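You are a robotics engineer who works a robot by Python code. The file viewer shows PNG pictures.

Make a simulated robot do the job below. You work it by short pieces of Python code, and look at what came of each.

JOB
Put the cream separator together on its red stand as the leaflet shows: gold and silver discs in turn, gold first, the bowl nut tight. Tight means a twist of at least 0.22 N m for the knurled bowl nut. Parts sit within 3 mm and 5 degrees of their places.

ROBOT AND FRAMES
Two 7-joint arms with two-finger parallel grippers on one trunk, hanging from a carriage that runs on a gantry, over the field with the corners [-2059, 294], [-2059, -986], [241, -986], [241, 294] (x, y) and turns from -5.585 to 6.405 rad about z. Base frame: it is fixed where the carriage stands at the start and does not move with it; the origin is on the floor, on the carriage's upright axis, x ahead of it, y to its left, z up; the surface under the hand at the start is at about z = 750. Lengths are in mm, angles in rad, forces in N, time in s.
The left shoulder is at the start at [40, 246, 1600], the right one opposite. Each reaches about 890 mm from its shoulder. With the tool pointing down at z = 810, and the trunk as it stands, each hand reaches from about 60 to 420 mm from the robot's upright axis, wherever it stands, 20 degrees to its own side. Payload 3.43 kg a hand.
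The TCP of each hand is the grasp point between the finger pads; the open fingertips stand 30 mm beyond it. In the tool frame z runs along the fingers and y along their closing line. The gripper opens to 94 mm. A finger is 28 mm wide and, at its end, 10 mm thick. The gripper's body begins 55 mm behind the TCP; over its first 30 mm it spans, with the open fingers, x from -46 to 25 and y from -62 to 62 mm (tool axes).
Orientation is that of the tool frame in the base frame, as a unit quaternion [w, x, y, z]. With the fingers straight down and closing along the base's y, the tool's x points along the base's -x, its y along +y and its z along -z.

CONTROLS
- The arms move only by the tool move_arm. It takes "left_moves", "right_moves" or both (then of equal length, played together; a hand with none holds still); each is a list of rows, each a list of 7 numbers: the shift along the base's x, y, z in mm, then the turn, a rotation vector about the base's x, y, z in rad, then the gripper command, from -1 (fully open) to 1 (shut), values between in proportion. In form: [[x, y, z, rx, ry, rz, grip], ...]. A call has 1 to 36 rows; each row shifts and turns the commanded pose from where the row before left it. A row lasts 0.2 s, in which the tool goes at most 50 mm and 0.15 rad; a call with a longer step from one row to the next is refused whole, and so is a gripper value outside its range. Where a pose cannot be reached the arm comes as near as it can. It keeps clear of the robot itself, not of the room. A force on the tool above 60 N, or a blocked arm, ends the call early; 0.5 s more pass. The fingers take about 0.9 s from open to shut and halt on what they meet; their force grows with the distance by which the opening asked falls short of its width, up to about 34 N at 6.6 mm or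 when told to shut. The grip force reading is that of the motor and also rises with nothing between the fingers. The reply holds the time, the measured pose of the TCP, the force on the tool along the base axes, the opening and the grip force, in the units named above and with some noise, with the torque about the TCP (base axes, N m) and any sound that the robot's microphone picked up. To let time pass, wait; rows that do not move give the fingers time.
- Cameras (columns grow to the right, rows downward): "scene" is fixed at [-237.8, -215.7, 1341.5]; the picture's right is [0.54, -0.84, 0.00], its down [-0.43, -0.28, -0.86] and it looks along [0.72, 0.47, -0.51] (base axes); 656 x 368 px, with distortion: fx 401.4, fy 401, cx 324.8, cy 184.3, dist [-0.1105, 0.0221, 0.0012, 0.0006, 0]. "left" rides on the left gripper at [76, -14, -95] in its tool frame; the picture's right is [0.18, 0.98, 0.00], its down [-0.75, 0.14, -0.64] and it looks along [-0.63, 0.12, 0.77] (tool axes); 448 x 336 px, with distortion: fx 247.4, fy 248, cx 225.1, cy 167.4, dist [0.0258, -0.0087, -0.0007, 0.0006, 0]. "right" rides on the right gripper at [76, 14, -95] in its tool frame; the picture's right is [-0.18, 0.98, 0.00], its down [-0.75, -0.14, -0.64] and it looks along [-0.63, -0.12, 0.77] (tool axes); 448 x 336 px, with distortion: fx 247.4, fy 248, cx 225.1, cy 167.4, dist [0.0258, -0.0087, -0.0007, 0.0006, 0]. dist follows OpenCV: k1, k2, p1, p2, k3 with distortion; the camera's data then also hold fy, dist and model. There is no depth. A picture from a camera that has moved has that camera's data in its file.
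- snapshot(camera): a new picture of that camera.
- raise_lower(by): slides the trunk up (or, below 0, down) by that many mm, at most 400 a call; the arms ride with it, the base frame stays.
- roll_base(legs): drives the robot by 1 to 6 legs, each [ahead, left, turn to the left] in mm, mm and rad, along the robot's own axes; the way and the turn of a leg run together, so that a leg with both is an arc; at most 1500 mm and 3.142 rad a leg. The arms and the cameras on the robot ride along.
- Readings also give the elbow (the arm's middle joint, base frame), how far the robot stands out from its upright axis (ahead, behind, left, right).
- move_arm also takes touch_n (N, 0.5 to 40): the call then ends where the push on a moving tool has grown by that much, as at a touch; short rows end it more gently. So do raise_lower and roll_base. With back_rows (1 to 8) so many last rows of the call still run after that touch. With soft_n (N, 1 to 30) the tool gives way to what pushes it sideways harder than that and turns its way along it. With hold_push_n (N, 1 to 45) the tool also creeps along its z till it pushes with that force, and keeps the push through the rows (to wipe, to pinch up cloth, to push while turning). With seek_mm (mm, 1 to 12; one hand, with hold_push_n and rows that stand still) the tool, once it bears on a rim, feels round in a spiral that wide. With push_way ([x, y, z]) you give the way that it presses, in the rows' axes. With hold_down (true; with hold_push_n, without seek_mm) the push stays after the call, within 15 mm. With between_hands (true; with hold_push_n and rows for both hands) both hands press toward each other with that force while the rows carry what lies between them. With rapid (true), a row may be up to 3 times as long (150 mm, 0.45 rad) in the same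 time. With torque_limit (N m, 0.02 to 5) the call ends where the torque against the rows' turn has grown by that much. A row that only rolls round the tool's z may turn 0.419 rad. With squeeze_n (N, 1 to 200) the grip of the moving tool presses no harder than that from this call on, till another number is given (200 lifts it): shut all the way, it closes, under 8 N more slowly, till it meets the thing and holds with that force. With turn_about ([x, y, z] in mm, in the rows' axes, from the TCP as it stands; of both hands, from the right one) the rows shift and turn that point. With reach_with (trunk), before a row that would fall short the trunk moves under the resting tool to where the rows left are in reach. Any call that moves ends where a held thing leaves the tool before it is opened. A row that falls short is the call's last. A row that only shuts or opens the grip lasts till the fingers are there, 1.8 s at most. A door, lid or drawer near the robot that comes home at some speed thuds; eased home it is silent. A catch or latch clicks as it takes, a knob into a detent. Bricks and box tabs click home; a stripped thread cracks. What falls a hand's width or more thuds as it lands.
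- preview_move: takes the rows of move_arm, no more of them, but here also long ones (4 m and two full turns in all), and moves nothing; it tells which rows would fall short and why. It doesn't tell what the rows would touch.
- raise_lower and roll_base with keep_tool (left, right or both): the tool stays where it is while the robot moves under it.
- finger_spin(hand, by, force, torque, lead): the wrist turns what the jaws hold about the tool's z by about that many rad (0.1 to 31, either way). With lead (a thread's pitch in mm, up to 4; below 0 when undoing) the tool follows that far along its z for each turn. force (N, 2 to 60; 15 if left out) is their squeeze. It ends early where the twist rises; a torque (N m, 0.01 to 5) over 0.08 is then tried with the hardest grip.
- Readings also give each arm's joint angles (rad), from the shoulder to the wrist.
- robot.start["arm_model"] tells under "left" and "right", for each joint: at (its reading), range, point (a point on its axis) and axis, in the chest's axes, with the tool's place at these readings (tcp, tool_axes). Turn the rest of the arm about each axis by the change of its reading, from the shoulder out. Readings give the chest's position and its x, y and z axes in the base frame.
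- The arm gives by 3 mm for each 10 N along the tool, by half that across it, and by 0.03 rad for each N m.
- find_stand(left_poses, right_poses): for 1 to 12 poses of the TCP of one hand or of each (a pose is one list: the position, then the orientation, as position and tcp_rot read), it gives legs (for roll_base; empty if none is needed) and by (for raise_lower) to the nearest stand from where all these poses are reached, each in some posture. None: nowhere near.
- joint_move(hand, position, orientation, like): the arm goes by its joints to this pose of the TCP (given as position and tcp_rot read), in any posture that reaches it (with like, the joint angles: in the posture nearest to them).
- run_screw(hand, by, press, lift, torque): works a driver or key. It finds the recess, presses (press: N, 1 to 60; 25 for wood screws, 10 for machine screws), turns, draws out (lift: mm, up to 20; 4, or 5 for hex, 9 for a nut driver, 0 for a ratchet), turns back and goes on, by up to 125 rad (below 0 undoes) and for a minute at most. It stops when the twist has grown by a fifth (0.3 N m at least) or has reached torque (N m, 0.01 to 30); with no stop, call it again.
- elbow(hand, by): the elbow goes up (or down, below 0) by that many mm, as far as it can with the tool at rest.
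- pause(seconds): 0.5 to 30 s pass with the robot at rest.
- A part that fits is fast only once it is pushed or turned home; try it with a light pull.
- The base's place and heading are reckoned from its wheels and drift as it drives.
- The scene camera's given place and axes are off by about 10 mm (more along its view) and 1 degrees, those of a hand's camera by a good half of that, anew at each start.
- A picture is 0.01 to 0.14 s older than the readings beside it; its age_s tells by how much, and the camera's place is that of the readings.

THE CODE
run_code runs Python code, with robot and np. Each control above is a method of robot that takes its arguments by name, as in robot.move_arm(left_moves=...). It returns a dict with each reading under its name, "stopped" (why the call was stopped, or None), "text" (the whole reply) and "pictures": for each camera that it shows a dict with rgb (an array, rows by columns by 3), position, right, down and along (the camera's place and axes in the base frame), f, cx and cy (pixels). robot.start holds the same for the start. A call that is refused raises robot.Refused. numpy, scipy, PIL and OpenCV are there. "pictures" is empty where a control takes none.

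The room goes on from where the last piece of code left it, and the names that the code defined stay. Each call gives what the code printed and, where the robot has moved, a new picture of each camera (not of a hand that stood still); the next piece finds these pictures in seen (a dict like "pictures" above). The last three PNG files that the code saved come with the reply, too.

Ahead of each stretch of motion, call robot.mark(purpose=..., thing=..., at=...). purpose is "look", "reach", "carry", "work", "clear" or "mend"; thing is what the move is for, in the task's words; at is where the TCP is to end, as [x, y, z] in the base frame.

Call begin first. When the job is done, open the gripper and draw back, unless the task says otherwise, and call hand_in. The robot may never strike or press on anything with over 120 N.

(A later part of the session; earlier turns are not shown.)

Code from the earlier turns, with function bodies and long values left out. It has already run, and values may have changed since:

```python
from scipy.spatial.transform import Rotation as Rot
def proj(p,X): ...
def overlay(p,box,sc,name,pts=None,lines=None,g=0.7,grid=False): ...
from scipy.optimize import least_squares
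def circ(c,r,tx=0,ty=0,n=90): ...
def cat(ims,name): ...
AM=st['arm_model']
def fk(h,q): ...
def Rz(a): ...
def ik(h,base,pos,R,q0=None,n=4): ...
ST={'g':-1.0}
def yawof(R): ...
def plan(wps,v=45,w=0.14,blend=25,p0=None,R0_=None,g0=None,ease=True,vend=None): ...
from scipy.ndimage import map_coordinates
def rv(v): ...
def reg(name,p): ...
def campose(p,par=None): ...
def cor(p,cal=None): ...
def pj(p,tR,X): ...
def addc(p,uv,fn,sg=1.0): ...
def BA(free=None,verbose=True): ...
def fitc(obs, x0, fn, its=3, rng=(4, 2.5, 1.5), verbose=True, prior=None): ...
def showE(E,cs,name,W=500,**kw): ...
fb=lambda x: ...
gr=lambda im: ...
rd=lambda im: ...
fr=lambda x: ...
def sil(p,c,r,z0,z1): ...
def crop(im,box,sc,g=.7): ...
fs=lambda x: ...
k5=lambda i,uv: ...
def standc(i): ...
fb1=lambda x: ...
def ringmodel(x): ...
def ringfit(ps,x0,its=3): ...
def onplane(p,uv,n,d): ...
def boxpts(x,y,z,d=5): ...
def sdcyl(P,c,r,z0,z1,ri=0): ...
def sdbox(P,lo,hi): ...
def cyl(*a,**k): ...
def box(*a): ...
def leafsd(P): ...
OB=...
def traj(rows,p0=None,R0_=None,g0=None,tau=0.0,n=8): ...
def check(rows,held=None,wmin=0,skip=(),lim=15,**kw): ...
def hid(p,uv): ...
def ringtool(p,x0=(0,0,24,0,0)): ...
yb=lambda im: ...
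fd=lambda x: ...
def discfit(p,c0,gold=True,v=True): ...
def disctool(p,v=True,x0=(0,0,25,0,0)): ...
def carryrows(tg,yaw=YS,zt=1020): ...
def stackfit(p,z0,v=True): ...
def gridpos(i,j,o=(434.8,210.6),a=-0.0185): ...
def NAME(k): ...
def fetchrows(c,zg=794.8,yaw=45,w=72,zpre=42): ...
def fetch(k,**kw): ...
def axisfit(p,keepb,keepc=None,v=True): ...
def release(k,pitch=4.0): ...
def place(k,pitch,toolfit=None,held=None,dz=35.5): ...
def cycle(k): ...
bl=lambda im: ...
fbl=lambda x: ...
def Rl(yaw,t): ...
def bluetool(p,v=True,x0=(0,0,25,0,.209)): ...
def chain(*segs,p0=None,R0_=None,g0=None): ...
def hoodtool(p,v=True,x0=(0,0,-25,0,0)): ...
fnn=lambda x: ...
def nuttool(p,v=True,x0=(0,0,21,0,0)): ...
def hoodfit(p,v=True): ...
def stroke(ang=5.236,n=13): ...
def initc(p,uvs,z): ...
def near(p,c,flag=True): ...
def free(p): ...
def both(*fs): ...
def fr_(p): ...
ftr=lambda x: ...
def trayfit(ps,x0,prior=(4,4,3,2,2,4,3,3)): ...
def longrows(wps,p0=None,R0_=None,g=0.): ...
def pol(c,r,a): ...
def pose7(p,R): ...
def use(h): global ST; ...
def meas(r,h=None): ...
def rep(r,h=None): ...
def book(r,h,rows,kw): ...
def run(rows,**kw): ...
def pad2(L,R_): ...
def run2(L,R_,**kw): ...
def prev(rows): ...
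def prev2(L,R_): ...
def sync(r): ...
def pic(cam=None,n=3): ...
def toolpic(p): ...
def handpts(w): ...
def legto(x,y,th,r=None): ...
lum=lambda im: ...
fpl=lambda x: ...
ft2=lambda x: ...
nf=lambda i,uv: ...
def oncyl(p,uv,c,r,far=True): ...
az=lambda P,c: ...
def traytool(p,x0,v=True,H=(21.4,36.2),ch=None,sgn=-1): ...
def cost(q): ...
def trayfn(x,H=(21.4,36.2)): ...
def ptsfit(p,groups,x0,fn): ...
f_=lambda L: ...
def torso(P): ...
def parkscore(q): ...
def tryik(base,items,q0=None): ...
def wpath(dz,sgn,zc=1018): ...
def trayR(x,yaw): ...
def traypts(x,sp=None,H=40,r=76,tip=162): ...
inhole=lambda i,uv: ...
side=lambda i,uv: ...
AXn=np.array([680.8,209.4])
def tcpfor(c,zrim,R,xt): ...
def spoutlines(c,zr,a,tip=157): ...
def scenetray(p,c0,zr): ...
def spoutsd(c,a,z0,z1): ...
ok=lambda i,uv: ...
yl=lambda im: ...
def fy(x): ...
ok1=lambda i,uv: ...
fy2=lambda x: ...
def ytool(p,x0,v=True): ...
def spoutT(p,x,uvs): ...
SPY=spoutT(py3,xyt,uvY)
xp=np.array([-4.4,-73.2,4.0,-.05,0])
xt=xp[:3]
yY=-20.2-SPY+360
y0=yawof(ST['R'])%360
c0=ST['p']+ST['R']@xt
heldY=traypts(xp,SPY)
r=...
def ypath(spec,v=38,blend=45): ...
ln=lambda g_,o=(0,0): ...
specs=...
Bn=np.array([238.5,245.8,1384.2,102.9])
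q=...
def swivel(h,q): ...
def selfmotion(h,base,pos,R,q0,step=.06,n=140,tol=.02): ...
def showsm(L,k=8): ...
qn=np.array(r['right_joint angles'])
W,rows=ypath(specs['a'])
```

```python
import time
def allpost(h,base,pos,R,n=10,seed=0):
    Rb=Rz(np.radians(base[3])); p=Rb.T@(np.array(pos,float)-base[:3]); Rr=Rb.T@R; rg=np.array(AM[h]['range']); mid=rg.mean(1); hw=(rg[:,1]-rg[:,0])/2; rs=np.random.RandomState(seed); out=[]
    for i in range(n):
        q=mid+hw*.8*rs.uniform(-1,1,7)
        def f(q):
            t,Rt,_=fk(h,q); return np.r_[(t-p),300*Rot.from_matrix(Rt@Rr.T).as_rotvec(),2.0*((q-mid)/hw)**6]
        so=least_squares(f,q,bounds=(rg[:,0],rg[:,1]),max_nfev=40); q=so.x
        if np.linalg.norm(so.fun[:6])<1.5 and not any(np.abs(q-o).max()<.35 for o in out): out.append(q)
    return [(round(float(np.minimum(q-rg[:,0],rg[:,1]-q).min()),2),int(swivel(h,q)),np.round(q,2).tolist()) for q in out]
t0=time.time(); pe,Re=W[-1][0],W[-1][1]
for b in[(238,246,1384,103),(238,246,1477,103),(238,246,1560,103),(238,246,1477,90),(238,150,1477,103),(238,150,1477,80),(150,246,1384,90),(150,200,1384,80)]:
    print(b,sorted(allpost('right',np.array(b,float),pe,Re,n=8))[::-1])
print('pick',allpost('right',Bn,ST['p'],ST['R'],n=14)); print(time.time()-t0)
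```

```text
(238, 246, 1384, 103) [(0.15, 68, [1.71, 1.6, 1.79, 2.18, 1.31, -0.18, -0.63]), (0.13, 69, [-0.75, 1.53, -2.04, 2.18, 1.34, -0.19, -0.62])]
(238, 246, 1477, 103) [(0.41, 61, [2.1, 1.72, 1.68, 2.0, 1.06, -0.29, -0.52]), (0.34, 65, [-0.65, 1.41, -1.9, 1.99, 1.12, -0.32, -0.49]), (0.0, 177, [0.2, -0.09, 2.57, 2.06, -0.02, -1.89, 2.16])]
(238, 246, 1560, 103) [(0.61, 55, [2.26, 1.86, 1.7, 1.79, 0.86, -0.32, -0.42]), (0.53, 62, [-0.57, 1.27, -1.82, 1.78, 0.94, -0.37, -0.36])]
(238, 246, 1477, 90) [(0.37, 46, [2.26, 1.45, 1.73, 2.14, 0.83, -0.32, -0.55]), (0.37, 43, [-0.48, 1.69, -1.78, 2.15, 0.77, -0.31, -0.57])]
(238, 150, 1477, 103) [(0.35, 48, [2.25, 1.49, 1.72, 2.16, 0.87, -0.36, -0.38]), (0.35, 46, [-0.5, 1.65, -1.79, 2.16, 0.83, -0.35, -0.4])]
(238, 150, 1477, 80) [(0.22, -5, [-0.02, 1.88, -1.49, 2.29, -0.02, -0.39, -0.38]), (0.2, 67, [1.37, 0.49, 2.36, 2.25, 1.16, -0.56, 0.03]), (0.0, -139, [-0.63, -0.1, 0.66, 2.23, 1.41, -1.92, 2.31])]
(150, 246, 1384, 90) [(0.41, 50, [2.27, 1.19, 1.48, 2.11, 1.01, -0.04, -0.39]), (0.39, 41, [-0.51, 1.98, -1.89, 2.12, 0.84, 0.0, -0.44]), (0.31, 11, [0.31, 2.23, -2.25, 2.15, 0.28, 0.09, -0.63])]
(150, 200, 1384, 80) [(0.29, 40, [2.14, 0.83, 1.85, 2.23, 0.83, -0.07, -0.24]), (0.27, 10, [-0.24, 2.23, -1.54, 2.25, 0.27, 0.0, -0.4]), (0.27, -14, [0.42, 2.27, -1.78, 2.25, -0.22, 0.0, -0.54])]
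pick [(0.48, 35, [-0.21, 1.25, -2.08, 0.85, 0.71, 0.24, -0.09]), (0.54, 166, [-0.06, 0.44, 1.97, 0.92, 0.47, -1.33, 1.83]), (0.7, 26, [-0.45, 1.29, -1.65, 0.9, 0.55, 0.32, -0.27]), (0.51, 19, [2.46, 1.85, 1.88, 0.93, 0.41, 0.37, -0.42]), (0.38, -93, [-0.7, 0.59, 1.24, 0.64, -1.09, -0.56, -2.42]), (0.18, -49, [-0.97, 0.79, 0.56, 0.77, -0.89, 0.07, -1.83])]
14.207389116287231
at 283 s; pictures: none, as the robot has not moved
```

```python
def pq(rows): 
    t=robot.preview_move(**{ST['h']+'_moves':rows})['text']; return 'OK' if t.strip().startswith('every row is in reach') else t[28:130]
def tw(f,c,z): R=trayR(xp,y0+f*(yY-y0)); return (np.r_[np.array(c)-(R@xt)[:2],z],R,1.)
okl=[]
for dz in(0,93):
  for c1,z1 in[((860,340),980),((820,360),1000),((800,400),1000),((760,380),1030),((850,300),1030),((850,300),1080),((800,330),1060)]:
    for c2,z2 in[((730,300),1035),((720,250),1060)]:
        W=[(ST['p']+[0,0,30],ST['R'],1.),tw(.2,(c0[:2]*2+c1)/3,890),tw(.5,c1,z1),tw(.8,c2,z2-dz*.6),tw(1,AXn,1017-dz)]
        rows=plan(W,v=38,blend=45)+[[0,0,-18,0,0,0,1.]]*3; s=pq(rows); print(dz,c1,z1,c2,z2,len(rows),s)
```

```text
0 (860, 340) 980 (730, 300) 1035 17  row 12, 13, 14, 15, 16, 17 (row 12: joint 2, 3 at its end (1 is at the shoulder); short by 6.0 mm and
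0 (860, 340) 980 (720, 250) 1060 17  row 12, 13, 14, 15, 16, 17 (row 12: joint 2, 3 at its end (1 is at the shoulder); short by 10.0 mm an
0 (820, 360) 1000 (730, 300) 1035 17  row 12, 13, 14, 15, 16, 17 (row 12: joint 2, 3 at its end (1 is at the shoulder); short by 4.0 mm and
0 (820, 360) 1000 (720, 250) 1060 17  row 12, 13, 14, 15, 16, 17 (row 12: joint 2, 3 at its end (1 is at the shoulder); short by 8.0 mm and
0 (800, 400) 1000 (730, 300) 1035 18  row 13, 14, 15, 16, 17, 18 (row 13: joint 2, 3 at its end (1 is at the shoulder); short by 5.0 mm and
0 (800, 400) 1000 (720, 250) 1060 18  row 13, 14, 15, 17, 18 (row 13: joint 2, 3 at its end (1 is at the shoulder); short by 8.0 mm and 0.0
0 (760, 380) 1030 (730, 300) 1035 18  row 13, 14, 15, 16, 17, 18 (row 13: joint 2, 3 at its end (1 is at the shoulder); short by 5.0 mm and
0 (760, 380) 1030 (720, 250) 1060 18  row 13, 14, 15, 17, 18 (row 13: joint 2, 3 at its end (1 is at the shoulder); short by 8.0 mm and 0.0
0 (850, 300) 1030 (730, 300) 1035 18  row 13, 14, 15, 16, 17, 18 (row 13: joint 2, 3 at its end (1 is at the shoulder); short by 7.0 mm and
0 (850, 300) 1030 (720, 250) 1060 17  row 12, 13, 14, 15, 16, 17 (row 12: joint 2, 3 at its end (1 is at the shoulder); short by 9.0 mm and
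0 (850, 300) 1080 (730, 300) 1035 19  row 14, 15, 16, 17, 18, 19 (row 14: joint 2, 3 at its end (1 is at the shoulder); short by 5.0 mm and
0 (850, 300) 1080 (720, 250) 1060 19  row 14, 15, 16, 17, 18, 19 (row 14: joint 2, 3 at its end (1 is at the shoulder); short by 12.0 mm an
0 (800, 330) 1060 (730, 300) 1035 18  row 13, 14, 15, 16, 17, 18 (row 13: joint 2, 3 at its end (1 is at the shoulder); short by 6.0 mm and
0 (800, 330) 1060 (720, 250) 1060 18  row 13, 14, 15, 17, 18 (row 13: joint 2, 3 at its end (1 is at the shoulder); short by 10.0 mm and 0.
93 (860, 340) 980 (730, 300) 1035 17  row 11, 12, 13, 14, 15, 16, 17 (row 11: joint 2, 3 at its end (1 is at the shoulder); short by 4.0 mm
93 (860, 340) 980 (720, 250) 1060 17  row 11, 12, 13, 14, 15, 16, 17 (row 11: joint 2, 3 at its end (1 is at the shoulder); short by 13.0 m
93 (820, 360) 1000 (730, 300) 1035 17  row 12, 13, 14, 15, 16, 17 (row 12: joint 2, 3 at its end (1 is at the shoulder); short by 38.0 mm an
93 (820, 360) 1000 (720, 250) 1060 18  row 12, 13, 14, 15, 16, 17, 18 (row 12: joint 2, 3 at its end (1 is at the shoulder); short by 15.0 m
93 (800, 400) 1000 (730, 300) 1035 18  row 13, 14, 15, 16, 17, 18 (row 13: joint 2, 3 at its end (1 is at the shoulder); short by 38.0 mm an
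93 (800, 400) 1000 (720, 250) 1060 19  row 13, 14, 15, 16, 17, 18, 19 (row 13: joint 2, 3 at its end (1 is at the shoulder); short by 14.0 m
93 (760, 380) 1030 (730, 300) 1035 19  row 13, 14, 15, 16, 17, 18, 19 (row 13: joint 2, 3 at its end (1 is at the shoulder); short by 5.0 mm
93 (760, 380) 1030 (720, 250) 1060 19  row 13, 14, 15, 16, 17, 18, 19 (row 13: joint 2, 3 at its end (1 is at the shoulder); short by 13.0 m
93 (850, 300) 1030 (730, 300) 1035 18  row 13, 14, 15, 16, 17, 18 (row 13: joint 2, 3 at its end (1 is at the shoulder); short by 38.0 mm an
93 (850, 300) 1030 (720, 250) 1060 18  row 12, 13, 14, 15, 16, 17, 18 (row 12: joint 2, 3 at its end (1 is at the shoulder); short by 16.0 m
93 (850, 300) 1080 (730, 300) 1035 20  row 15, 16, 17, 18, 19, 20 (row 15: joint 2, 3 at its end (1 is at the shoulder); short by 39.0 mm an
93 (850, 300) 1080 (720, 250) 1060 20  row 14, 15, 16, 17, 18, 19, 20 (row 14: joint 2, 3 at its end (1 is at the shoulder); short by 17.0 m
93 (800, 330) 1060 (730, 300) 1035 19  row 14, 15, 16, 17, 18, 19 (row 14: joint 2, 3 at its end (1 is at the shoulder); short by 39.0 mm an
93 (800, 330) 1060 (720, 250) 1060 19  row 13, 14, 15, 16, 17, 18, 19 (row 13: joint 2, 3 at its end (1 is at the shoulder); short by 14.0 m
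at 283 s; pictures: scene
```

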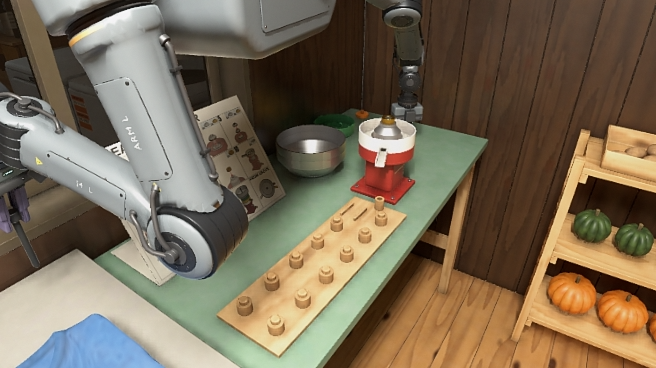

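```python
def jsim(h,base,qa,qb,held=None,n=21,v=True):
    Rb=Rz(np.radians(base[3])); worst={}
    for s in np.linspace(0,1,n):
        t,R,P=fk(h,np.array(qa)*(1-s)+np.array(qb)*s); t=Rb@t+base[:3]; R=Rb@R; el=Rb@P[3]+base[:3]
        H=np.vstack(list(handpts(6).values())+([held] if held is not None else []))@R.T+t
        d={k:f(H).min() for k,f in OB.items()}; k=min(d,key=d.get)
        if v and round(s*(n-1))%2==0: print('  %.1f'%s,t.round(),'tilt %.0f'%np.degrees(np.arccos(-R[2,2])),'yaw %.0f'%yawof(R),'low %.0f'%H[:,2].min(),k,round(d[k]),'elbow',el.round())
B2=np.array([238.5,245.8,1477,102.9])
pe,Re,_=tw(1,AXn,1035)
for A,qA0 in[(tw(.3,ln(.15),1000),[1.7,2.4,-2.4,1.3,-.8,.2,-1.4]),(tw(.3,(860,340),1010),[1.7,2.4,-2.4,1.3,-.8,.2,-1.4])]:
    L=selfmotion('right',B2,A[0],A[1],qA0); print('A',A[0].round()); showsm([x for x in L if x[1]>0],k=6)
    e,m,qb,el=ik('right',B2,pe,Re,q0=[-0.3,1.45,-2.2,2.0,1.1,-.3,-.5],n=1); print(qb.round(2),m)
    ok_=[x for x in L if x[1]>.03]
    for x in(ok_[0],ok_[len(ok_)//4]):
        print(' from psi',round(x[0])); jsim('right',B2,x[3],qb,heldY)
```

```text
A [ 930.  253. 1000.]
   psi -53 m 0.01 j2 [1.67, 2.55, -2.24, 1.39, -0.95, 0.07, -1.47] [ 732.  128. 1430.]
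   psi -40 m 0.11 j2 [1.52, 2.45, -2.36, 1.44, -0.75, 0.18, -1.32] [ 751.  149. 1467.]
   psi -28 m 0.09 j3 [1.38, 2.34, -2.47, 1.47, -0.52, 0.27, -1.16] [ 769.  179. 1496.]
   psi 35 m 0.01 j3 [0.31, 1.65, -2.56, 1.44, 0.73, 0.19, -0.28] [ 806.  389. 1478.]
   psi 37 m 0.24 j3 [0.04, 1.63, -2.33, 1.43, 0.77, 0.17, -0.25] [ 805.  395. 1472.]
   psi 38 m 0.48 j3 [-0.22, 1.61, -2.08, 1.43, 0.79, 0.16, -0.23] [ 805.  398. 1468.]
   psi 39 m 0.66 j5 [-0.48, 1.61, -1.84, 1.42, 0.81, 0.15, -0.22] [ 804.  401. 1466.]
   psi 40 m 0.41 j1 [-0.74, 1.61, -1.59, 1.42, 0.82, 0.15, -0.21] [ 804.  403. 1464.]
   psi 41 m 0.15 j1 [-1.0, 1.61, -1.34, 1.42, 0.84, 0.14, -0.2] [ 803.  405. 1462.]
[-0.7  1.4 -1.9  2.   1.2 -0.3 -0.5] 0.30594380483500405
 from psi -49
  0.0 [ 930.  253. 1000.] tilt 3 yaw -147 low 960 white 84 elbow [ 738.  134. 1443.]
  0.1 [ 992.  273. 1048.] tilt 10 yaw -141 low 981 wall2 94 elbow [ 760.  164. 1500.]
  0.2 [1023.  309. 1078.] tilt 18 yaw -134 low 995 wall2 67 elbow [ 775.  206. 1542.]
  0.3 [1026.  348. 1086.] tilt 22 yaw -127 low 995 wall2 72 elbow [ 786.  255. 1568.]
  0.4 [1003.  375. 1071.] tilt 22 yaw -122 low 981 wall2 102 elbow [ 793.  304. 1577.]
  0.5 [ 961.  380. 1043.] tilt 19 yaw -121 low 960 tank 133 elbow [ 797.  348. 1568.]
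  0.6 [ 906.  360. 1013.] tilt 14 yaw -123 low 941 tank 93 elbow [ 800.  382. 1546.]
  0.7 [848. 317. 992.] tilt 10 yaw -129 low 934 white 43 elbow [ 802.  401. 1515.]
  0.8 [791. 261. 988.] tilt 6 yaw -139 low 941 white 12 elbow [ 804.  404. 1481.]
  0.9 [ 741.  199. 1002.] tilt 5 yaw -151 low 961 bowl4 -3 elbow [ 805.  390. 1450.]
  1.0 [ 702.  139. 1035.] tilt 3 yaw -166 low 995 bowl4 38 elbow [ 805.  362. 1427.]
 from psi -26
  0.0 [ 930.  253. 1000.] tilt 3 yaw -147 low 960 white 84 elbow [ 772.  185. 1500.]
  0.1 [ 962.  273. 1027.] tilt 5 yaw -141 low 971 white 122 elbow [ 783.  220. 1534.]
  0.2 [ 972.  298. 1041.] tilt 9 yaw -136 low 976 wall2 120 elbow [ 791.  261. 1556.]
  0.3 [ 963.  318. 1041.] tilt 11 yaw -131 low 973 wall2 134 elbow [ 796.  302. 1565.]
  0.4 [ 938.  328. 1030.] tilt 10 yaw -129 low 964 white 119 elbow [ 799.  339. 1561.]
  0.5 [ 902.  322. 1014.] tilt 9 yaw -128 low 953 white 84 elbow [ 801.  370. 1547.]
  0.6 [858. 302. 999.] tilt 6 yaw -131 low 947 white 40 elbow [ 803.  392. 1524.]
  0.7 [813. 269. 992.] tilt 5 yaw -136 low 947 white 17 elbow [ 804.  402. 1497.]
  0.8 [769. 229. 995.] tilt 5 yaw -144 low 954 bowl4 -6 elbow [ 804.  399. 1470.]
  0.9 [ 732.  184. 1009.] tilt 5 yaw -154 low 968 bowl4 5 elbow [ 805.  386. 1445.]
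  1.0 [ 702.  139. 1035.] tilt 3 yaw -166 low 995 bowl4 38 elbow [ 805.  362. 1427.]
A [ 903.  281. 1010.]
   psi -52 m 0.02 j2 [1.6, 2.55, -2.24, 1.56, -0.91, 0.03, -1.33] [ 733.  126. 1449.]
   psi -39 m 0.13 j2 [1.44, 2.44, -2.34, 1.6, -0.69, 0.13, -1.19] [ 754.  154. 1488.]
   psi -26 m 0.14 j3 [1.27, 2.32, -2.42, 1.62, -0.46, 0.2, -1.04] [ 773.  191. 1519.]
   psi -14 m 0.08 j3 [1.1, 2.19, -2.49, 1.64, -0.23, 0.24, -0.89] [ 787.  234. 1538.]
   psi -2 m 0.05 j3 [0.92, 2.07, -2.52, 1.64, 0.01, 0.26, -0.74] [ 798.  281. 1545.]
   psi 9 m 0.06 j3 [0.71, 1.94, -2.51, 1.64, 0.23, 0.24, -0.6] [ 803.  326. 1541.]
   psi 19 m 0.15 j3 [0.46, 1.84, -2.42, 1.62, 0.41, 0.21, -0.48] [ 805.  363. 1530.]
   psi 25 m 0.31 j3 [0.19, 1.77, -2.26, 1.61, 0.54, 0.18, -0.4] [ 804.  388. 1518.]
   psi 30 m 0.51 j3 [-0.09, 1.74, -2.06, 1.6, 0.63, 0.16, -0.34] [ 802.  404. 1507.]
   psi 34 m 0.72 j3 [-0.37, 1.72, -1.84, 1.6, 0.69, 0.13, -0.3] [ 801.  415. 1499.]
   psi 37 m 0.51 j1 [-0.64, 1.71, -1.62, 1.59, 0.74, 0.11, -0.27] [ 799.  424. 1491.]
   psi 40 m 0.24 j1 [-0.91, 1.71, -1.39, 1.58, 0.79, 0.09, -0.24] [ 797.  432. 1483.]
[-0.7  1.4 -1.9  2.   1.2 -0.3 -0.5] 0.30594380483500405
 from psi -50
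  0.0 [ 903.  281. 1010.] tilt 3 yaw -147 low 970 white 81 elbow [ 737.  130. 1456.]
  0.1 [ 957.  298. 1049.] tilt 9 yaw -142 low 985 wall2 128 elbow [ 758.  163. 1511.]
  0.2 [ 985.  328. 1072.] tilt 16 yaw -136 low 994 wall2 105 elbow [ 774.  206. 1551.]
  0.3 [ 986.  358. 1076.] tilt 19 yaw -130 low 992 wall2 109 elbow [ 784.  256. 1575.]
  0.4 [ 966.  377. 1062.] tilt 19 yaw -126 low 978 wall2 136 elbow [ 792.  306. 1581.]
  0.5 [ 928.  377. 1037.] tilt 17 yaw -125 low 960 tank 117 elbow [ 796.  350. 1571.]
  0.6 [ 881.  354. 1011.] tilt 13 yaw -127 low 944 tank 92 elbow [ 799.  383. 1548.]
  0.7 [829. 312. 993.] tilt 9 yaw -133 low 938 white 32 elbow [ 802.  402. 1516.]
  0.8 [779. 258. 990.] tilt 6 yaw -141 low 944 white 16 elbow [ 804.  404. 1482.]
  0.9 [ 736.  198. 1004.] tilt 4 yaw -153 low 963 bowl4 -1 elbow [ 805.  390. 1450.]
  1.0 [ 702.  139. 1035.] tilt 3 yaw -166 low 995 bowl4 38 elbow [ 805.  362. 1427.]
 from psi -14
  0.0 [ 903.  281. 1010.] tilt 3 yaw -147 low 970 white 81 elbow [ 787.  234. 1538.]
  0.1 [ 914.  294. 1021.] tilt 3 yaw -143 low 973 white 94 elbow [ 793.  269. 1554.]
  0.2 [ 911.  306. 1024.] tilt 5 yaw -139 low 971 white 95 elbow [ 797.  304. 1561.]
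  0.3 [ 897.  311. 1019.] tilt 5 yaw -136 low 966 white 84 elbow [ 800.  336. 1558.]
  0.4 [ 874.  308. 1011.] tilt 5 yaw -135 low 960 white 63 elbow [ 802.  364. 1548.]
  0.5 [ 845.  296. 1002.] tilt 4 yaw -136 low 955 white 37 elbow [ 803.  385. 1530.]
  0.6 [812. 274. 996.] tilt 4 yaw -138 low 953 white 23 elbow [ 803.  397. 1509.]
  0.7 [780. 246. 995.] tilt 5 yaw -143 low 954 bowl3 10 elbow [ 804.  401. 1485.]
  0.8 [ 749.  212. 1001.] tilt 5 yaw -149 low 958 bowl4 -3 elbow [ 805.  396. 1462.]
  0.9 [ 723.  176. 1014.] tilt 5 yaw -157 low 971 bowl4 10 elbow [ 805.  383. 1442.]
  1.0 [ 702.  139. 1035.] tilt 3 yaw -166 low 995 bowl4 38 elbow [ 805.  362. 1427.]
at 283 s; pictures: none, as the robot has not moved
```

```python
robot.mark(purpose='carry',thing='yellow spout',at=tcpfor(AXn,964.3,Re,xt).round(1).tolist())
r=sync(robot.raise_lower(by=93))
A=tw(.3,(850,335),1020)
rows=plan([A],v=40); print(len(rows),check(rows,held=heldY,lim=25))
if prev(rows):
    r=run(rows)
    py4=reg('py4',pic('right',5)); xy4,E,fn=ytool(py4,xp)
    showE(E,fn(xy4),'b.png',W=800)
    qa=np.array(r['right_joint angles']); B2=np.r_[r['chest position'],np.degrees(r['robot x, y, heading'][2])]; print(B2,swivel('right',qa))
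```

```text
r t 284.2 stop None tcp [974.3 277.1 885.5] yaw -139.1 zax [0.005, -0.004, -1.0] F [1.6, 0.3, -1.2] T [-0.04, -0.04, 0.0] w 5.5 gf 34.0 q [2.17, 2.36, -2.54, 0.78, -0.92, 0.04, -1.85] elbow [752.4, 222.0, 1322.9] chest 1474.9
l t 284.2 stop None tcp [ -94.2  512.7 1093.2] yaw 102.4 zax [-0.06, 0.249, -0.967] F [0.3, 0.1, -0.2] T [0.0, 0.01, -0.05] w 22.1 gf 34.2 q [-0.38, 0.0, 0.04, 2.4, 0.1, -1.77, -0.14] elbow [7.5, 138.9, 1146.2] chest 1474.9
  base [236.6, 246.2, 1.796]
5 25
every row is in reach
r t 285.8 stop None tcp [ 893.   276.4 1019.4] yaw -147.2 zax [-0.03, 0.045, -0.999] F [0.6, -0.4, -1.5] T [-0.04, 0.0, 0.0] w 5.5 gf 34.0 q [1.55, 2.56, -2.23, 1.62, -0.89, 0.04, -1.31] elbow [728.7, 119.0, 1462.9] chest 1477.8
  err [-1.   1.8 -1.4] [0.0057, 0.0051, 0.0037]
[-3.868, -72.508, 4.286, -0.038, 0.014] n [12, 11, 9, 54, 48] mad 0.30
[ 238.3  245.8 1477.8  102.9] -50.88950188815051
at 286 s; pictures: scene, right, left, b.png
```

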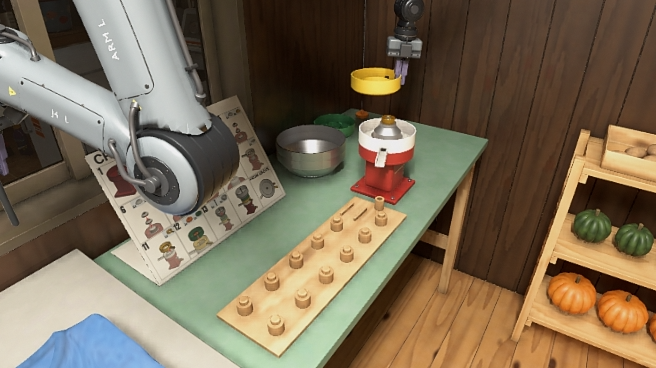

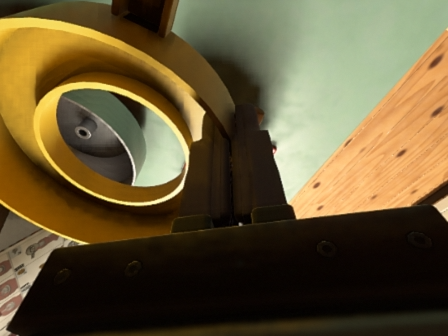

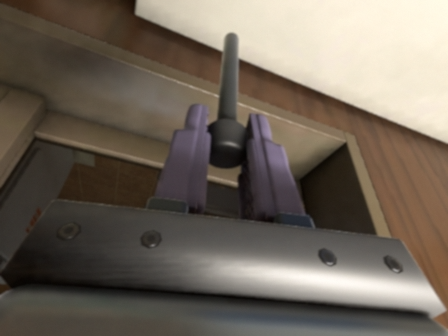

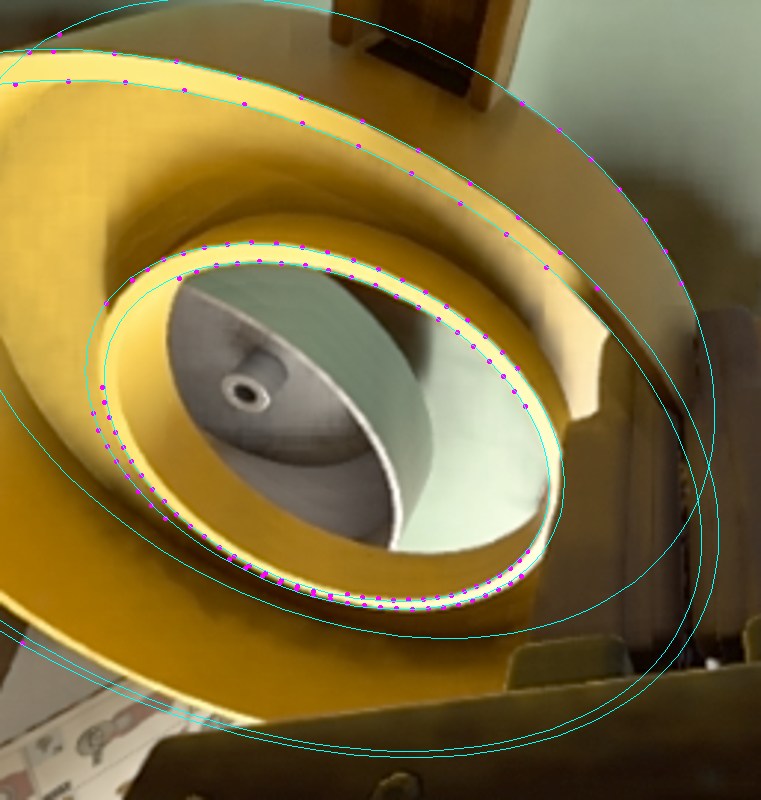

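```python
def escore(p,C,keep=None):
    uv=pj(p,campose(p),C); im=p['rgb'].astype(float); t=np.gradient(uv,axis=0); n=np.c_[t[:,1],-t[:,0]]; n/=np.linalg.norm(n,axis=1)[:,None]
    m=(uv[:,0]>2)&(uv[:,0]<445)&(uv[:,1]>2)&(uv[:,1]<333)
    if keep is not None: m&=np.array([bool(keep(i,u)) for i,u in enumerate(uv)])
    if not m.any(): return 0
    a,b=uv[m]+.8*n[m],uv[m]-.8*n[m]
    d=np.array([map_coordinates(im[...,c],[a[:,1],a[:,0]],order=1)-map_coordinates(im[...,c],[b[:,1],b[:,0]],order=1) for c in range(3)])
    return np.sqrt(np.linalg.norm(d,axis=0)).sum()
def ytool2(p,x0,zg):
    T=toolpic(p); _,_,fn=ytool(p,x0,v=False); ok=lambda i,uv:(uv[0]<178 or uv[1]<100) and uv[1]<238-uv[0]*.11; best=[]
    for tx in np.arange(-.12,.021,.01):
      for ty in(-.03,-.015,0,.015,.03):
        for dx in(-1.5,0,1.5):
          for dz in(-1.5,0,1.5):
            x=np.array([x0[0]+dx,-73.2-tx*8,zg-tx*73+dz,tx,ty]); best.append((sum(escore(T,circ(*c,n=73),ok) for c in np.array(fn(x),object)[[0,3,4]]),x))
    x=max(best,key=lambda b:b[0])[1]; return ytool(p,x)
xy4,E,fn=ytool2(py4,[-4.4,-73.2,4,-.05,0],1.2); showE(E,fn(xy4),'b.png',W=900)
cat([crop(py4['rgb'],(90,0,190,60),10,g=.5)],'a.png')
xp=xy4.copy(); xt=xp[:3]; heldY=traypts(xp,SPY)
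for z in(1060,1080):
    pe,Re,_=tw(1,AXn+[8,8],z); e,m,qb,el=ik('right',B2,pe,Re,q0=[-0.3,1.45,-2.2,2.0,1.1,-.3,-.5],n=1); print(pe,qb.round(2).tolist(),m); jsim('right',B2,qa,qb,heldY)
```

```text
[-4.231, -73.103, 5.942, -0.065, -0.002] n [16, 11, 10, 57, 58] mad 0.19
[ 710.2  147.1 1060. ] [-0.68, 1.5, -1.96, 2.08, 1.21, -0.25, -0.54] 0.2526327666327015
  0.0 [ 893.  281. 1020.] tilt 3 yaw -147 low 978 white 78 elbow [ 731.  122. 1464.]
  0.1 [ 944.  297. 1056.] tilt 8 yaw -142 low 991 white 131 elbow [ 752.  155. 1519.]
  0.2 [ 969.  324. 1078.] tilt 15 yaw -136 low 1000 wall2 120 elbow [ 768.  199. 1560.]
  0.3 [ 971.  351. 1082.] tilt 18 yaw -130 low 999 wall2 124 elbow [ 779.  249. 1585.]
  0.4 [ 951.  367. 1070.] tilt 18 yaw -127 low 988 wall 146 elbow [ 787.  299. 1593.]
  0.5 [ 916.  366. 1049.] tilt 15 yaw -126 low 973 tank 126 elbow [ 792.  345. 1585.]
  0.6 [ 872.  344. 1027.] tilt 12 yaw -128 low 961 white 86 elbow [ 796.  380. 1563.]
  0.7 [ 824.  305. 1013.] tilt 8 yaw -134 low 959 white 38 elbow [ 799.  401. 1533.]
  0.8 [ 778.  255. 1013.] tilt 6 yaw -142 low 967 bowl4 21 elbow [ 802.  407. 1499.]
  0.9 [ 739.  201. 1029.] tilt 5 yaw -153 low 987 bowl4 22 elbow [ 805.  397. 1467.]
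  1.0 [ 710.  147. 1060.] tilt 4 yaw -166 low 1019 bowl4 56 elbow [ 806.  372. 1443.]
[ 710.2  147.1 1080. ] [-0.7, 1.52, -2.0, 2.11, 1.26, -0.23, -0.56] 0.2062884723599916
  0.0 [ 893.  281. 1020.] tilt 3 yaw -147 low 978 white 78 elbow [ 731.  122. 1464.]
  0.1 [ 942.  296. 1055.] tilt 8 yaw -142 low 991 white 129 elbow [ 751.  154. 1519.]
  0.2 [ 966.  321. 1077.] tilt 14 yaw -136 low 1000 wall2 124 elbow [ 767.  197. 1561.]
  0.3 [ 965.  346. 1082.] tilt 17 yaw -130 low 999 wall2 130 elbow [ 778.  247. 1588.]
  0.4 [ 945.  360. 1071.] tilt 17 yaw -127 low 990 tank 153 elbow [ 785.  297. 1596.]
  0.5 [ 909.  357. 1052.] tilt 14 yaw -126 low 978 white 125 elbow [ 791.  343. 1589.]
  0.6 [ 865.  334. 1034.] tilt 11 yaw -128 low 970 white 79 elbow [ 795.  379. 1569.]
  0.7 [ 818.  296. 1024.] tilt 7 yaw -134 low 971 white 44 elbow [ 798.  401. 1540.]
  0.8 [ 774.  248. 1028.] tilt 6 yaw -142 low 983 bowl4 22 elbow [ 801.  408. 1507.]
  0.9 [ 737.  197. 1047.] tilt 5 yaw -153 low 1005 bowl4 41 elbow [ 804.  400. 1476.]
  1.0 [ 710.  147. 1080.] tilt 4 yaw -166 low 1039 bowl4 75 elbow [ 807.  377. 1452.]
at 286 s; pictures: b.png, a.png
```

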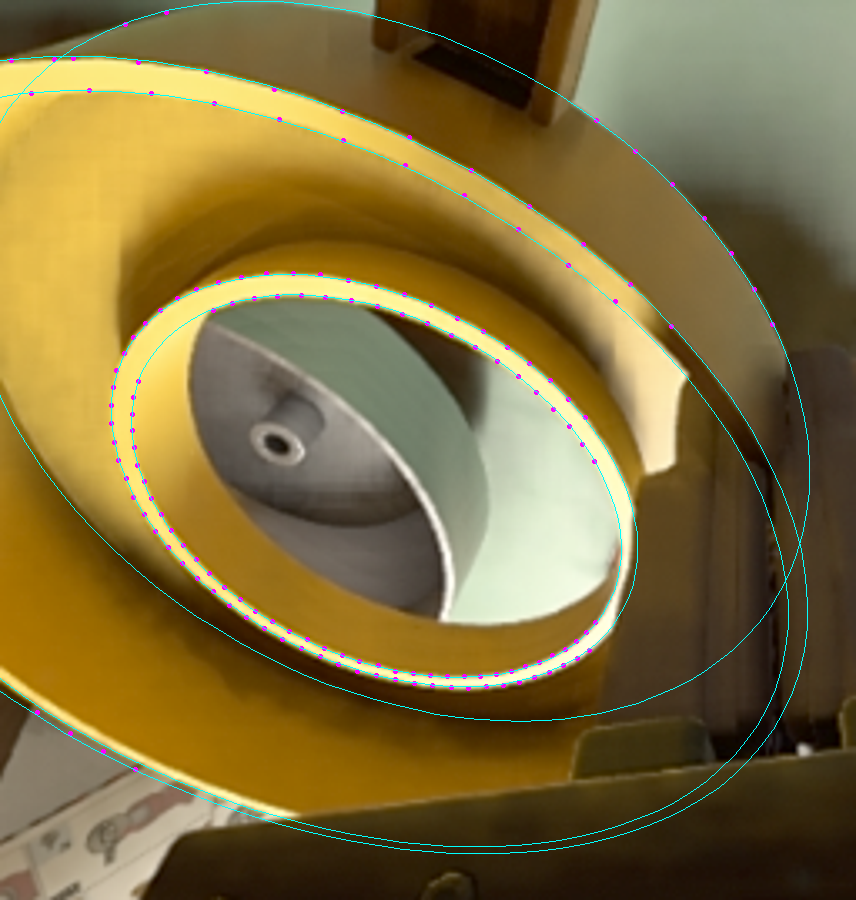

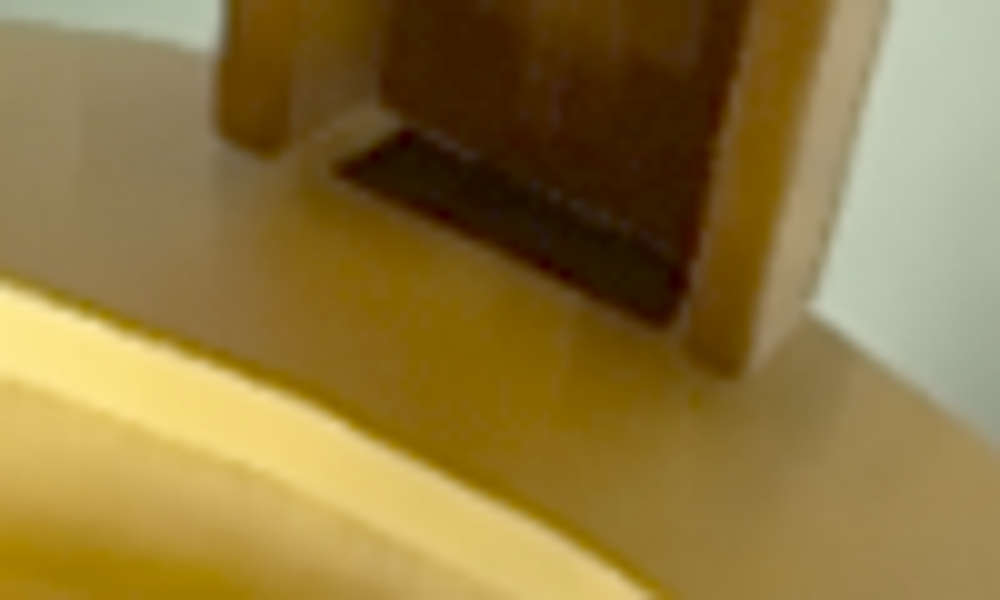

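```python
def jmin(h,base,qa,qb,held):
    Rb=Rz(np.radians(base[3])); H0=np.vstack(list(handpts(6).values())+[held])[::2]; w=(999,'')
    for s in np.linspace(0,1,31):
        t,R,P=fk(h,np.array(qa)*(1-s)+np.array(qb)*s); H=H0@(Rb@R).T+Rb@t+base[:3]
        for k in('white','bowl4','spindle','bowl3','wall','wall2','tank'): w=min(w,(round(float(OB[k](H).min())),k))
    return w
pe,Re,_=tw(.9,AXn+[45,35],1078); e,m,qb,el=ik('right',B2,pe,Re,q0=[-0.3,1.45,-2.2,2.0,1.1,-.3,-.5],n=1); print(pe,qb.round(2).tolist(),round(m,2))
L=[x for x in selfmotion('right',B2,pe,Re,qb) if x[1]>.02]
cl=[(round(x[0]),np.round(x[3][[0,2]],2).tolist(),jmin('right',B2,qa,x[3],heldY)) for x in L[::5]]
for c in cl: print(c)
print([round(c[2][0]) for c in cl])
```

```text
[ 750.5  175.2 1078. ] [-0.61, 1.64, -2.01, 2.07, 1.14, -0.16, -0.47] 0.33
(55, [-0.03, -2.53], (39, 'bowl4'))
(57, [-0.26, -2.33], (42, 'bowl4'))
(58, [-0.48, -2.13], (43, 'bowl4'))
(60, [-0.69, -1.93], (44, 'bowl4'))
(61, [-0.91, -1.72], (43, 'bowl4'))
(62, [-1.13, -1.52], (40, 'bowl4'))
[39, 42, 43, 44, 43, 40]
at 286 s; pictures: none, as the robot has not moved
```

```python
p7=pose7(pe,Re)
r=robot.joint_move(hand='right',position=p7[:3],orientation=p7[3:],like=[float(v) for v in qb]); sync(r); print(r['stopped'])
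py5=reg('py5',pic('right',5)); sy5=reg('sy5',pic('scene',8)); xy5,E,fn=ytool(py5,xy4)
showE(E,fn(xy5),'b.png',W=900)
cat([crop(sy5['rgb'],(340,45,480,185),7)],'a.png')
```

```text
Traceback (most recent call last):
  File "code136", line 2, in <module>
    r=robot.joint_move(hand='right',position=p7[:3],orientation=p7[3:],like=[float(v) for v in qb]); sync(r); print(r['stopped'])
Refused: it found no way there; nothing moved
at 286 s; pictures: scene
```

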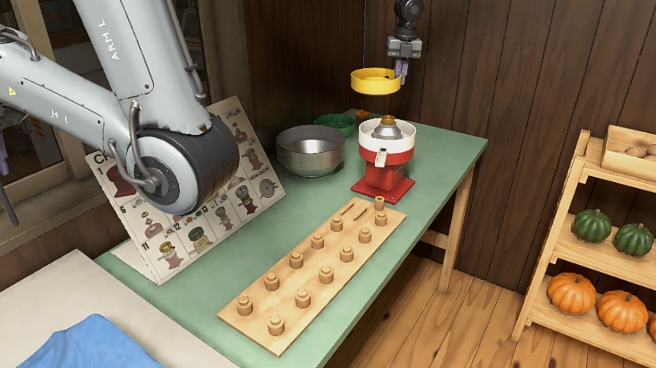

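```python
for via in[[],[tw(.6,(800,400),1030)],[tw(.5,(820,450),1020),tw(.8,(740,330),1030)],[tw(.5,(760,330),1100)],[tw(.5,(760,330),1160)],[tw(.5,(700,350),1040)],[tw(.5,(820,250),1030)]]:
    rows=plan(via+[tw(1,AXn,1020)],v=38,blend=45)+[[0,0,-18,0,0,0,1.]]*3; print([w[0].round() for w in via],len(rows),pq(rows))
L=selfmotion('right',B2,ST['p'],ST['R'],qa); showsm([x for x in L if x[1]>-.1],k=6)
print(robot.find_stand(right_poses=[pose7(*tw(1,AXn,1020)[:2]),pose7(*tw(1,AXn,966)[:2])])['text'])
```

```text
[] 11 OK
[array([ 834.,  335., 1030.])] 13 OK
[array([ 857.,  387., 1020.]), array([ 768.,  262., 1030.])] 15 OK
[array([ 797.,  267., 1100.])] 12 OK
[array([ 797.,  267., 1160.])] 15 OK
[array([ 737.,  287., 1040.])] 13 OK
[array([ 857.,  187., 1030.])] 11 OK
   psi -62 m -0.09 j2 [1.69, 2.65, -2.13, 1.59, -1.06, -0.07, -1.41] [ 710.  105. 1426.]
   psi -48 m 0.01 j2 [1.52, 2.55, -2.25, 1.63, -0.85, 0.05, -1.28] [ 733.  125. 1471.]
   psi -35 m 0.13 j2 [1.35, 2.44, -2.35, 1.66, -0.62, 0.15, -1.15] [ 754.  156. 1509.]
   psi -22 m 0.14 j3 [1.18, 2.31, -2.42, 1.68, -0.39, 0.21, -1.0] [ 772.  197. 1537.]
   psi -10 m 0.09 j3 [1.01, 2.19, -2.47, 1.69, -0.15, 0.24, -0.86] [ 787.  243. 1553.]
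   psi 2 m 0.07 j3 [0.82, 2.06, -2.49, 1.69, 0.08, 0.24, -0.71] [ 797.  292. 1556.]
   psi 12 m 0.11 j3 [0.6, 1.94, -2.46, 1.68, 0.3, 0.22, -0.58] [ 802.  336. 1549.]
   psi 21 m 0.22 j3 [0.34, 1.84, -2.35, 1.67, 0.47, 0.19, -0.47] [ 803.  371. 1536.]
   psi 28 m 0.39 j3 [0.06, 1.78, -2.18, 1.66, 0.59, 0.16, -0.4] [ 802.  395. 1523.]
   psi 33 m 0.59 j3 [-0.22, 1.75, -1.98, 1.65, 0.67, 0.13, -0.35] [ 800.  410. 1512.]
   psi 36 m 0.66 j1 [-0.49, 1.74, -1.76, 1.64, 0.73, 0.11, -0.31] [ 799.  422. 1503.]
   psi 40 m 0.39 j1 [-0.77, 1.73, -1.54, 1.64, 0.79, 0.08, -0.28] [ 797.  432. 1494.]
   psi 43 m 0.11 j1 [-1.04, 1.74, -1.32, 1.63, 0.85, 0.06, -0.24] [ 794.  441. 1484.]
legs: []
by: 0.0
at 286 s; pictures: scene
```

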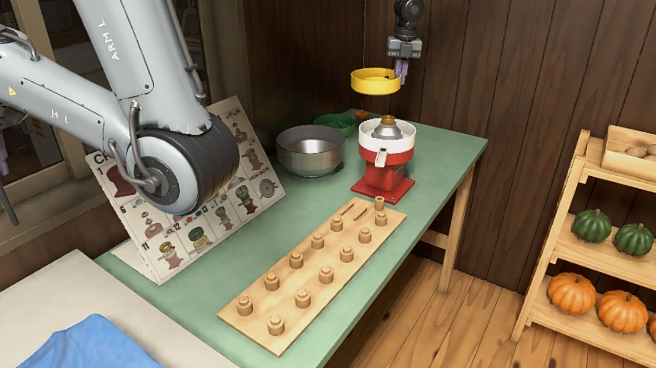

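```python
rows=plan([tw(.6,(770,285),1036),tw(1,AXn,1030)],v=32,blend=45); print(len(rows),check(rows,held=heldY,lim=30))
if prev(rows):
    r=run(rows)
    py5=reg('py5',pic('right',5)); sy5=reg('sy5',pic('scene',8)); xy5,E,fn=ytool(py5,xy4)
    showE(E,fn(xy5),'b.png',W=900)
    cat([crop(sy5['rgb'],(340,45,480,185),7)],'a.png')
```

```text
('held', 'bowl4') (25.0, 9, [723.0, 156.0, 1031.0])
    ('held', 'spindle') (25.3, 9, [731.0, 162.0, 1032.0])
9 25.0
every row is in reach
r t 291.7 stop None tcp [ 702.5  139.4 1030. ] yaw -166.2 zax [-0.013, 0.062, -0.998] F [-0.1, 0.1, -0.8] T [-0.06, 0.01, -0.01] w 5.5 gf 33.6 q [-0.47, 1.42, -2.13, 2.0, 1.19, -0.32, -0.51] elbow [805.2, 362.7, 1419.4] chest 1480.4
  err [ 0.7  0.6 -0.1] [-0.0028, 0.0004, 0.0054]
[-4.285, -73.231, 6.126, -0.066, -0.004] n [12, 10, 11, 54, 58] mad 0.19
at 292 s; pictures: scene, right, b.png, a.png
```

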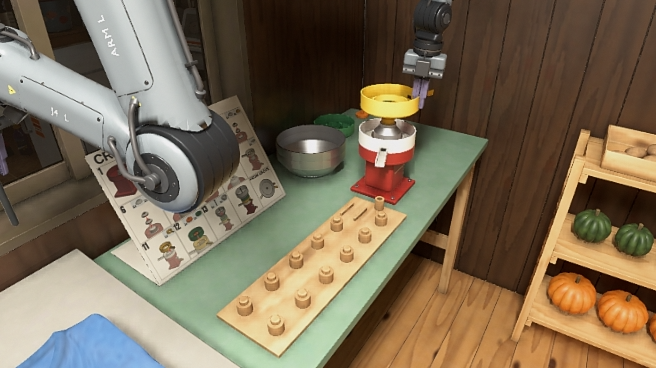

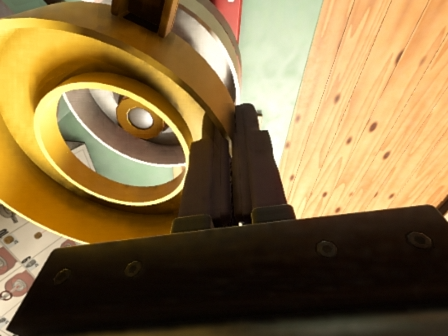

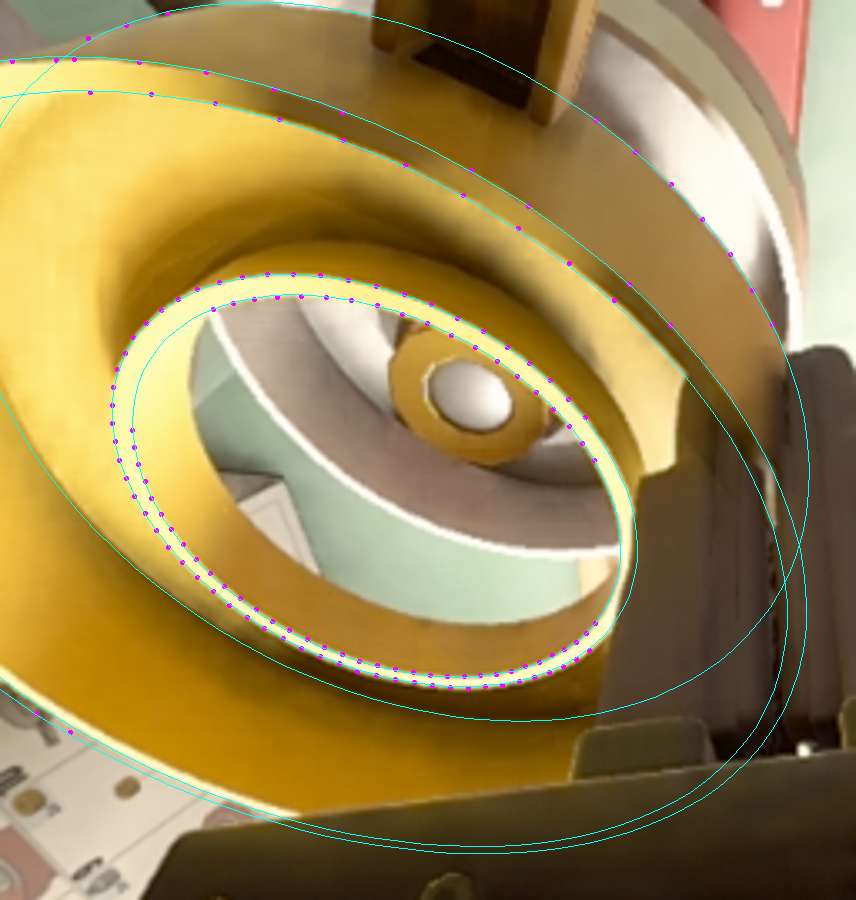

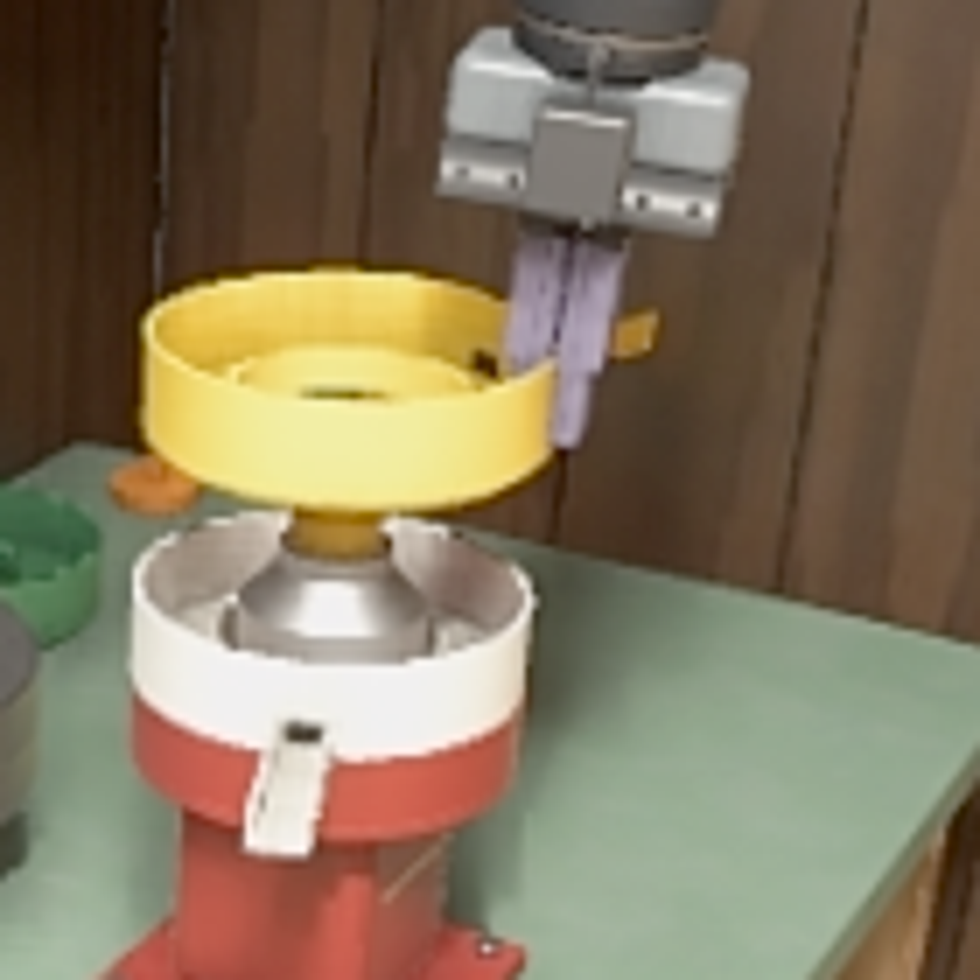

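```python
hole=lambda i,uv:63<uv[0]<182 and uv[1]>92 and uv[1]<175 and (uv[0]<80 or uv[1]>110)
side=lambda i,uv:uv[0]>183 and uv[1]<98 and uv[1]>8
fnw=lambda x:[(x[:3],75.4),(x[:3],72.4),((x[3],x[4],961.5),8.2)]
gr=lambda im:im.mean(2)
x,E=fitc([(py5,0,dict(keep=hole,pol=-1,ch=gr)),(py5,1,dict(keep=hole,pol=1,ch=gr)),(py5,0,dict(keep=side,pol=-1,ch=gr)),(py5,2,dict(pol=-1,ch=lambda im:im[...,2]))],[*AXn,928.5,*AXn],fnw,rng=(4,2,1.5),prior=[5,5,1.5,5,5])
showE(E,fnw(x),'b.png',W=900)
cw=ST['p']+ST['R']@xy5[:3]; print(cw,ST['R']@rv([xy5[3],xy5[4],0])[:,2])
SPY2=spoutT(py5,xy5,[(114.5,14.2),(161.2,36.6),(123.0,17.0),(155.6,32.2)]); print(SPY2,SPY2+yawof(ST['R']@rv([xy5[3],xy5[4],0])))
overlay(sy5,(340,65,460,175),8,'a.png',lines=[proj(cor(sy5),c) for c in [circ(cw,75.4),circ(cw-[0,0,36],75.4),circ(x[:3],75.4)]+spoutlines(cw,cw[2],-20)])
```

```text
[679.418, 211.712, 928.057, 680.145, 209.008] n [21, 21, 8, 72] mad 0.19
[ 680.8  209.7 1028.5] [-0. -0. -1.]
[ 63.3 -38.1  26.9] 153.5467477705178
[ 52.5 -21.9  25.2] 138.65783673689592
[ 61.8 -35.2  27. ] 151.05197962333978
[ 54.2 -24.   26.6] 140.7896601184482
146.01155606230043 -20.18622095548284
at 292 s; pictures: b.png, a.png
```

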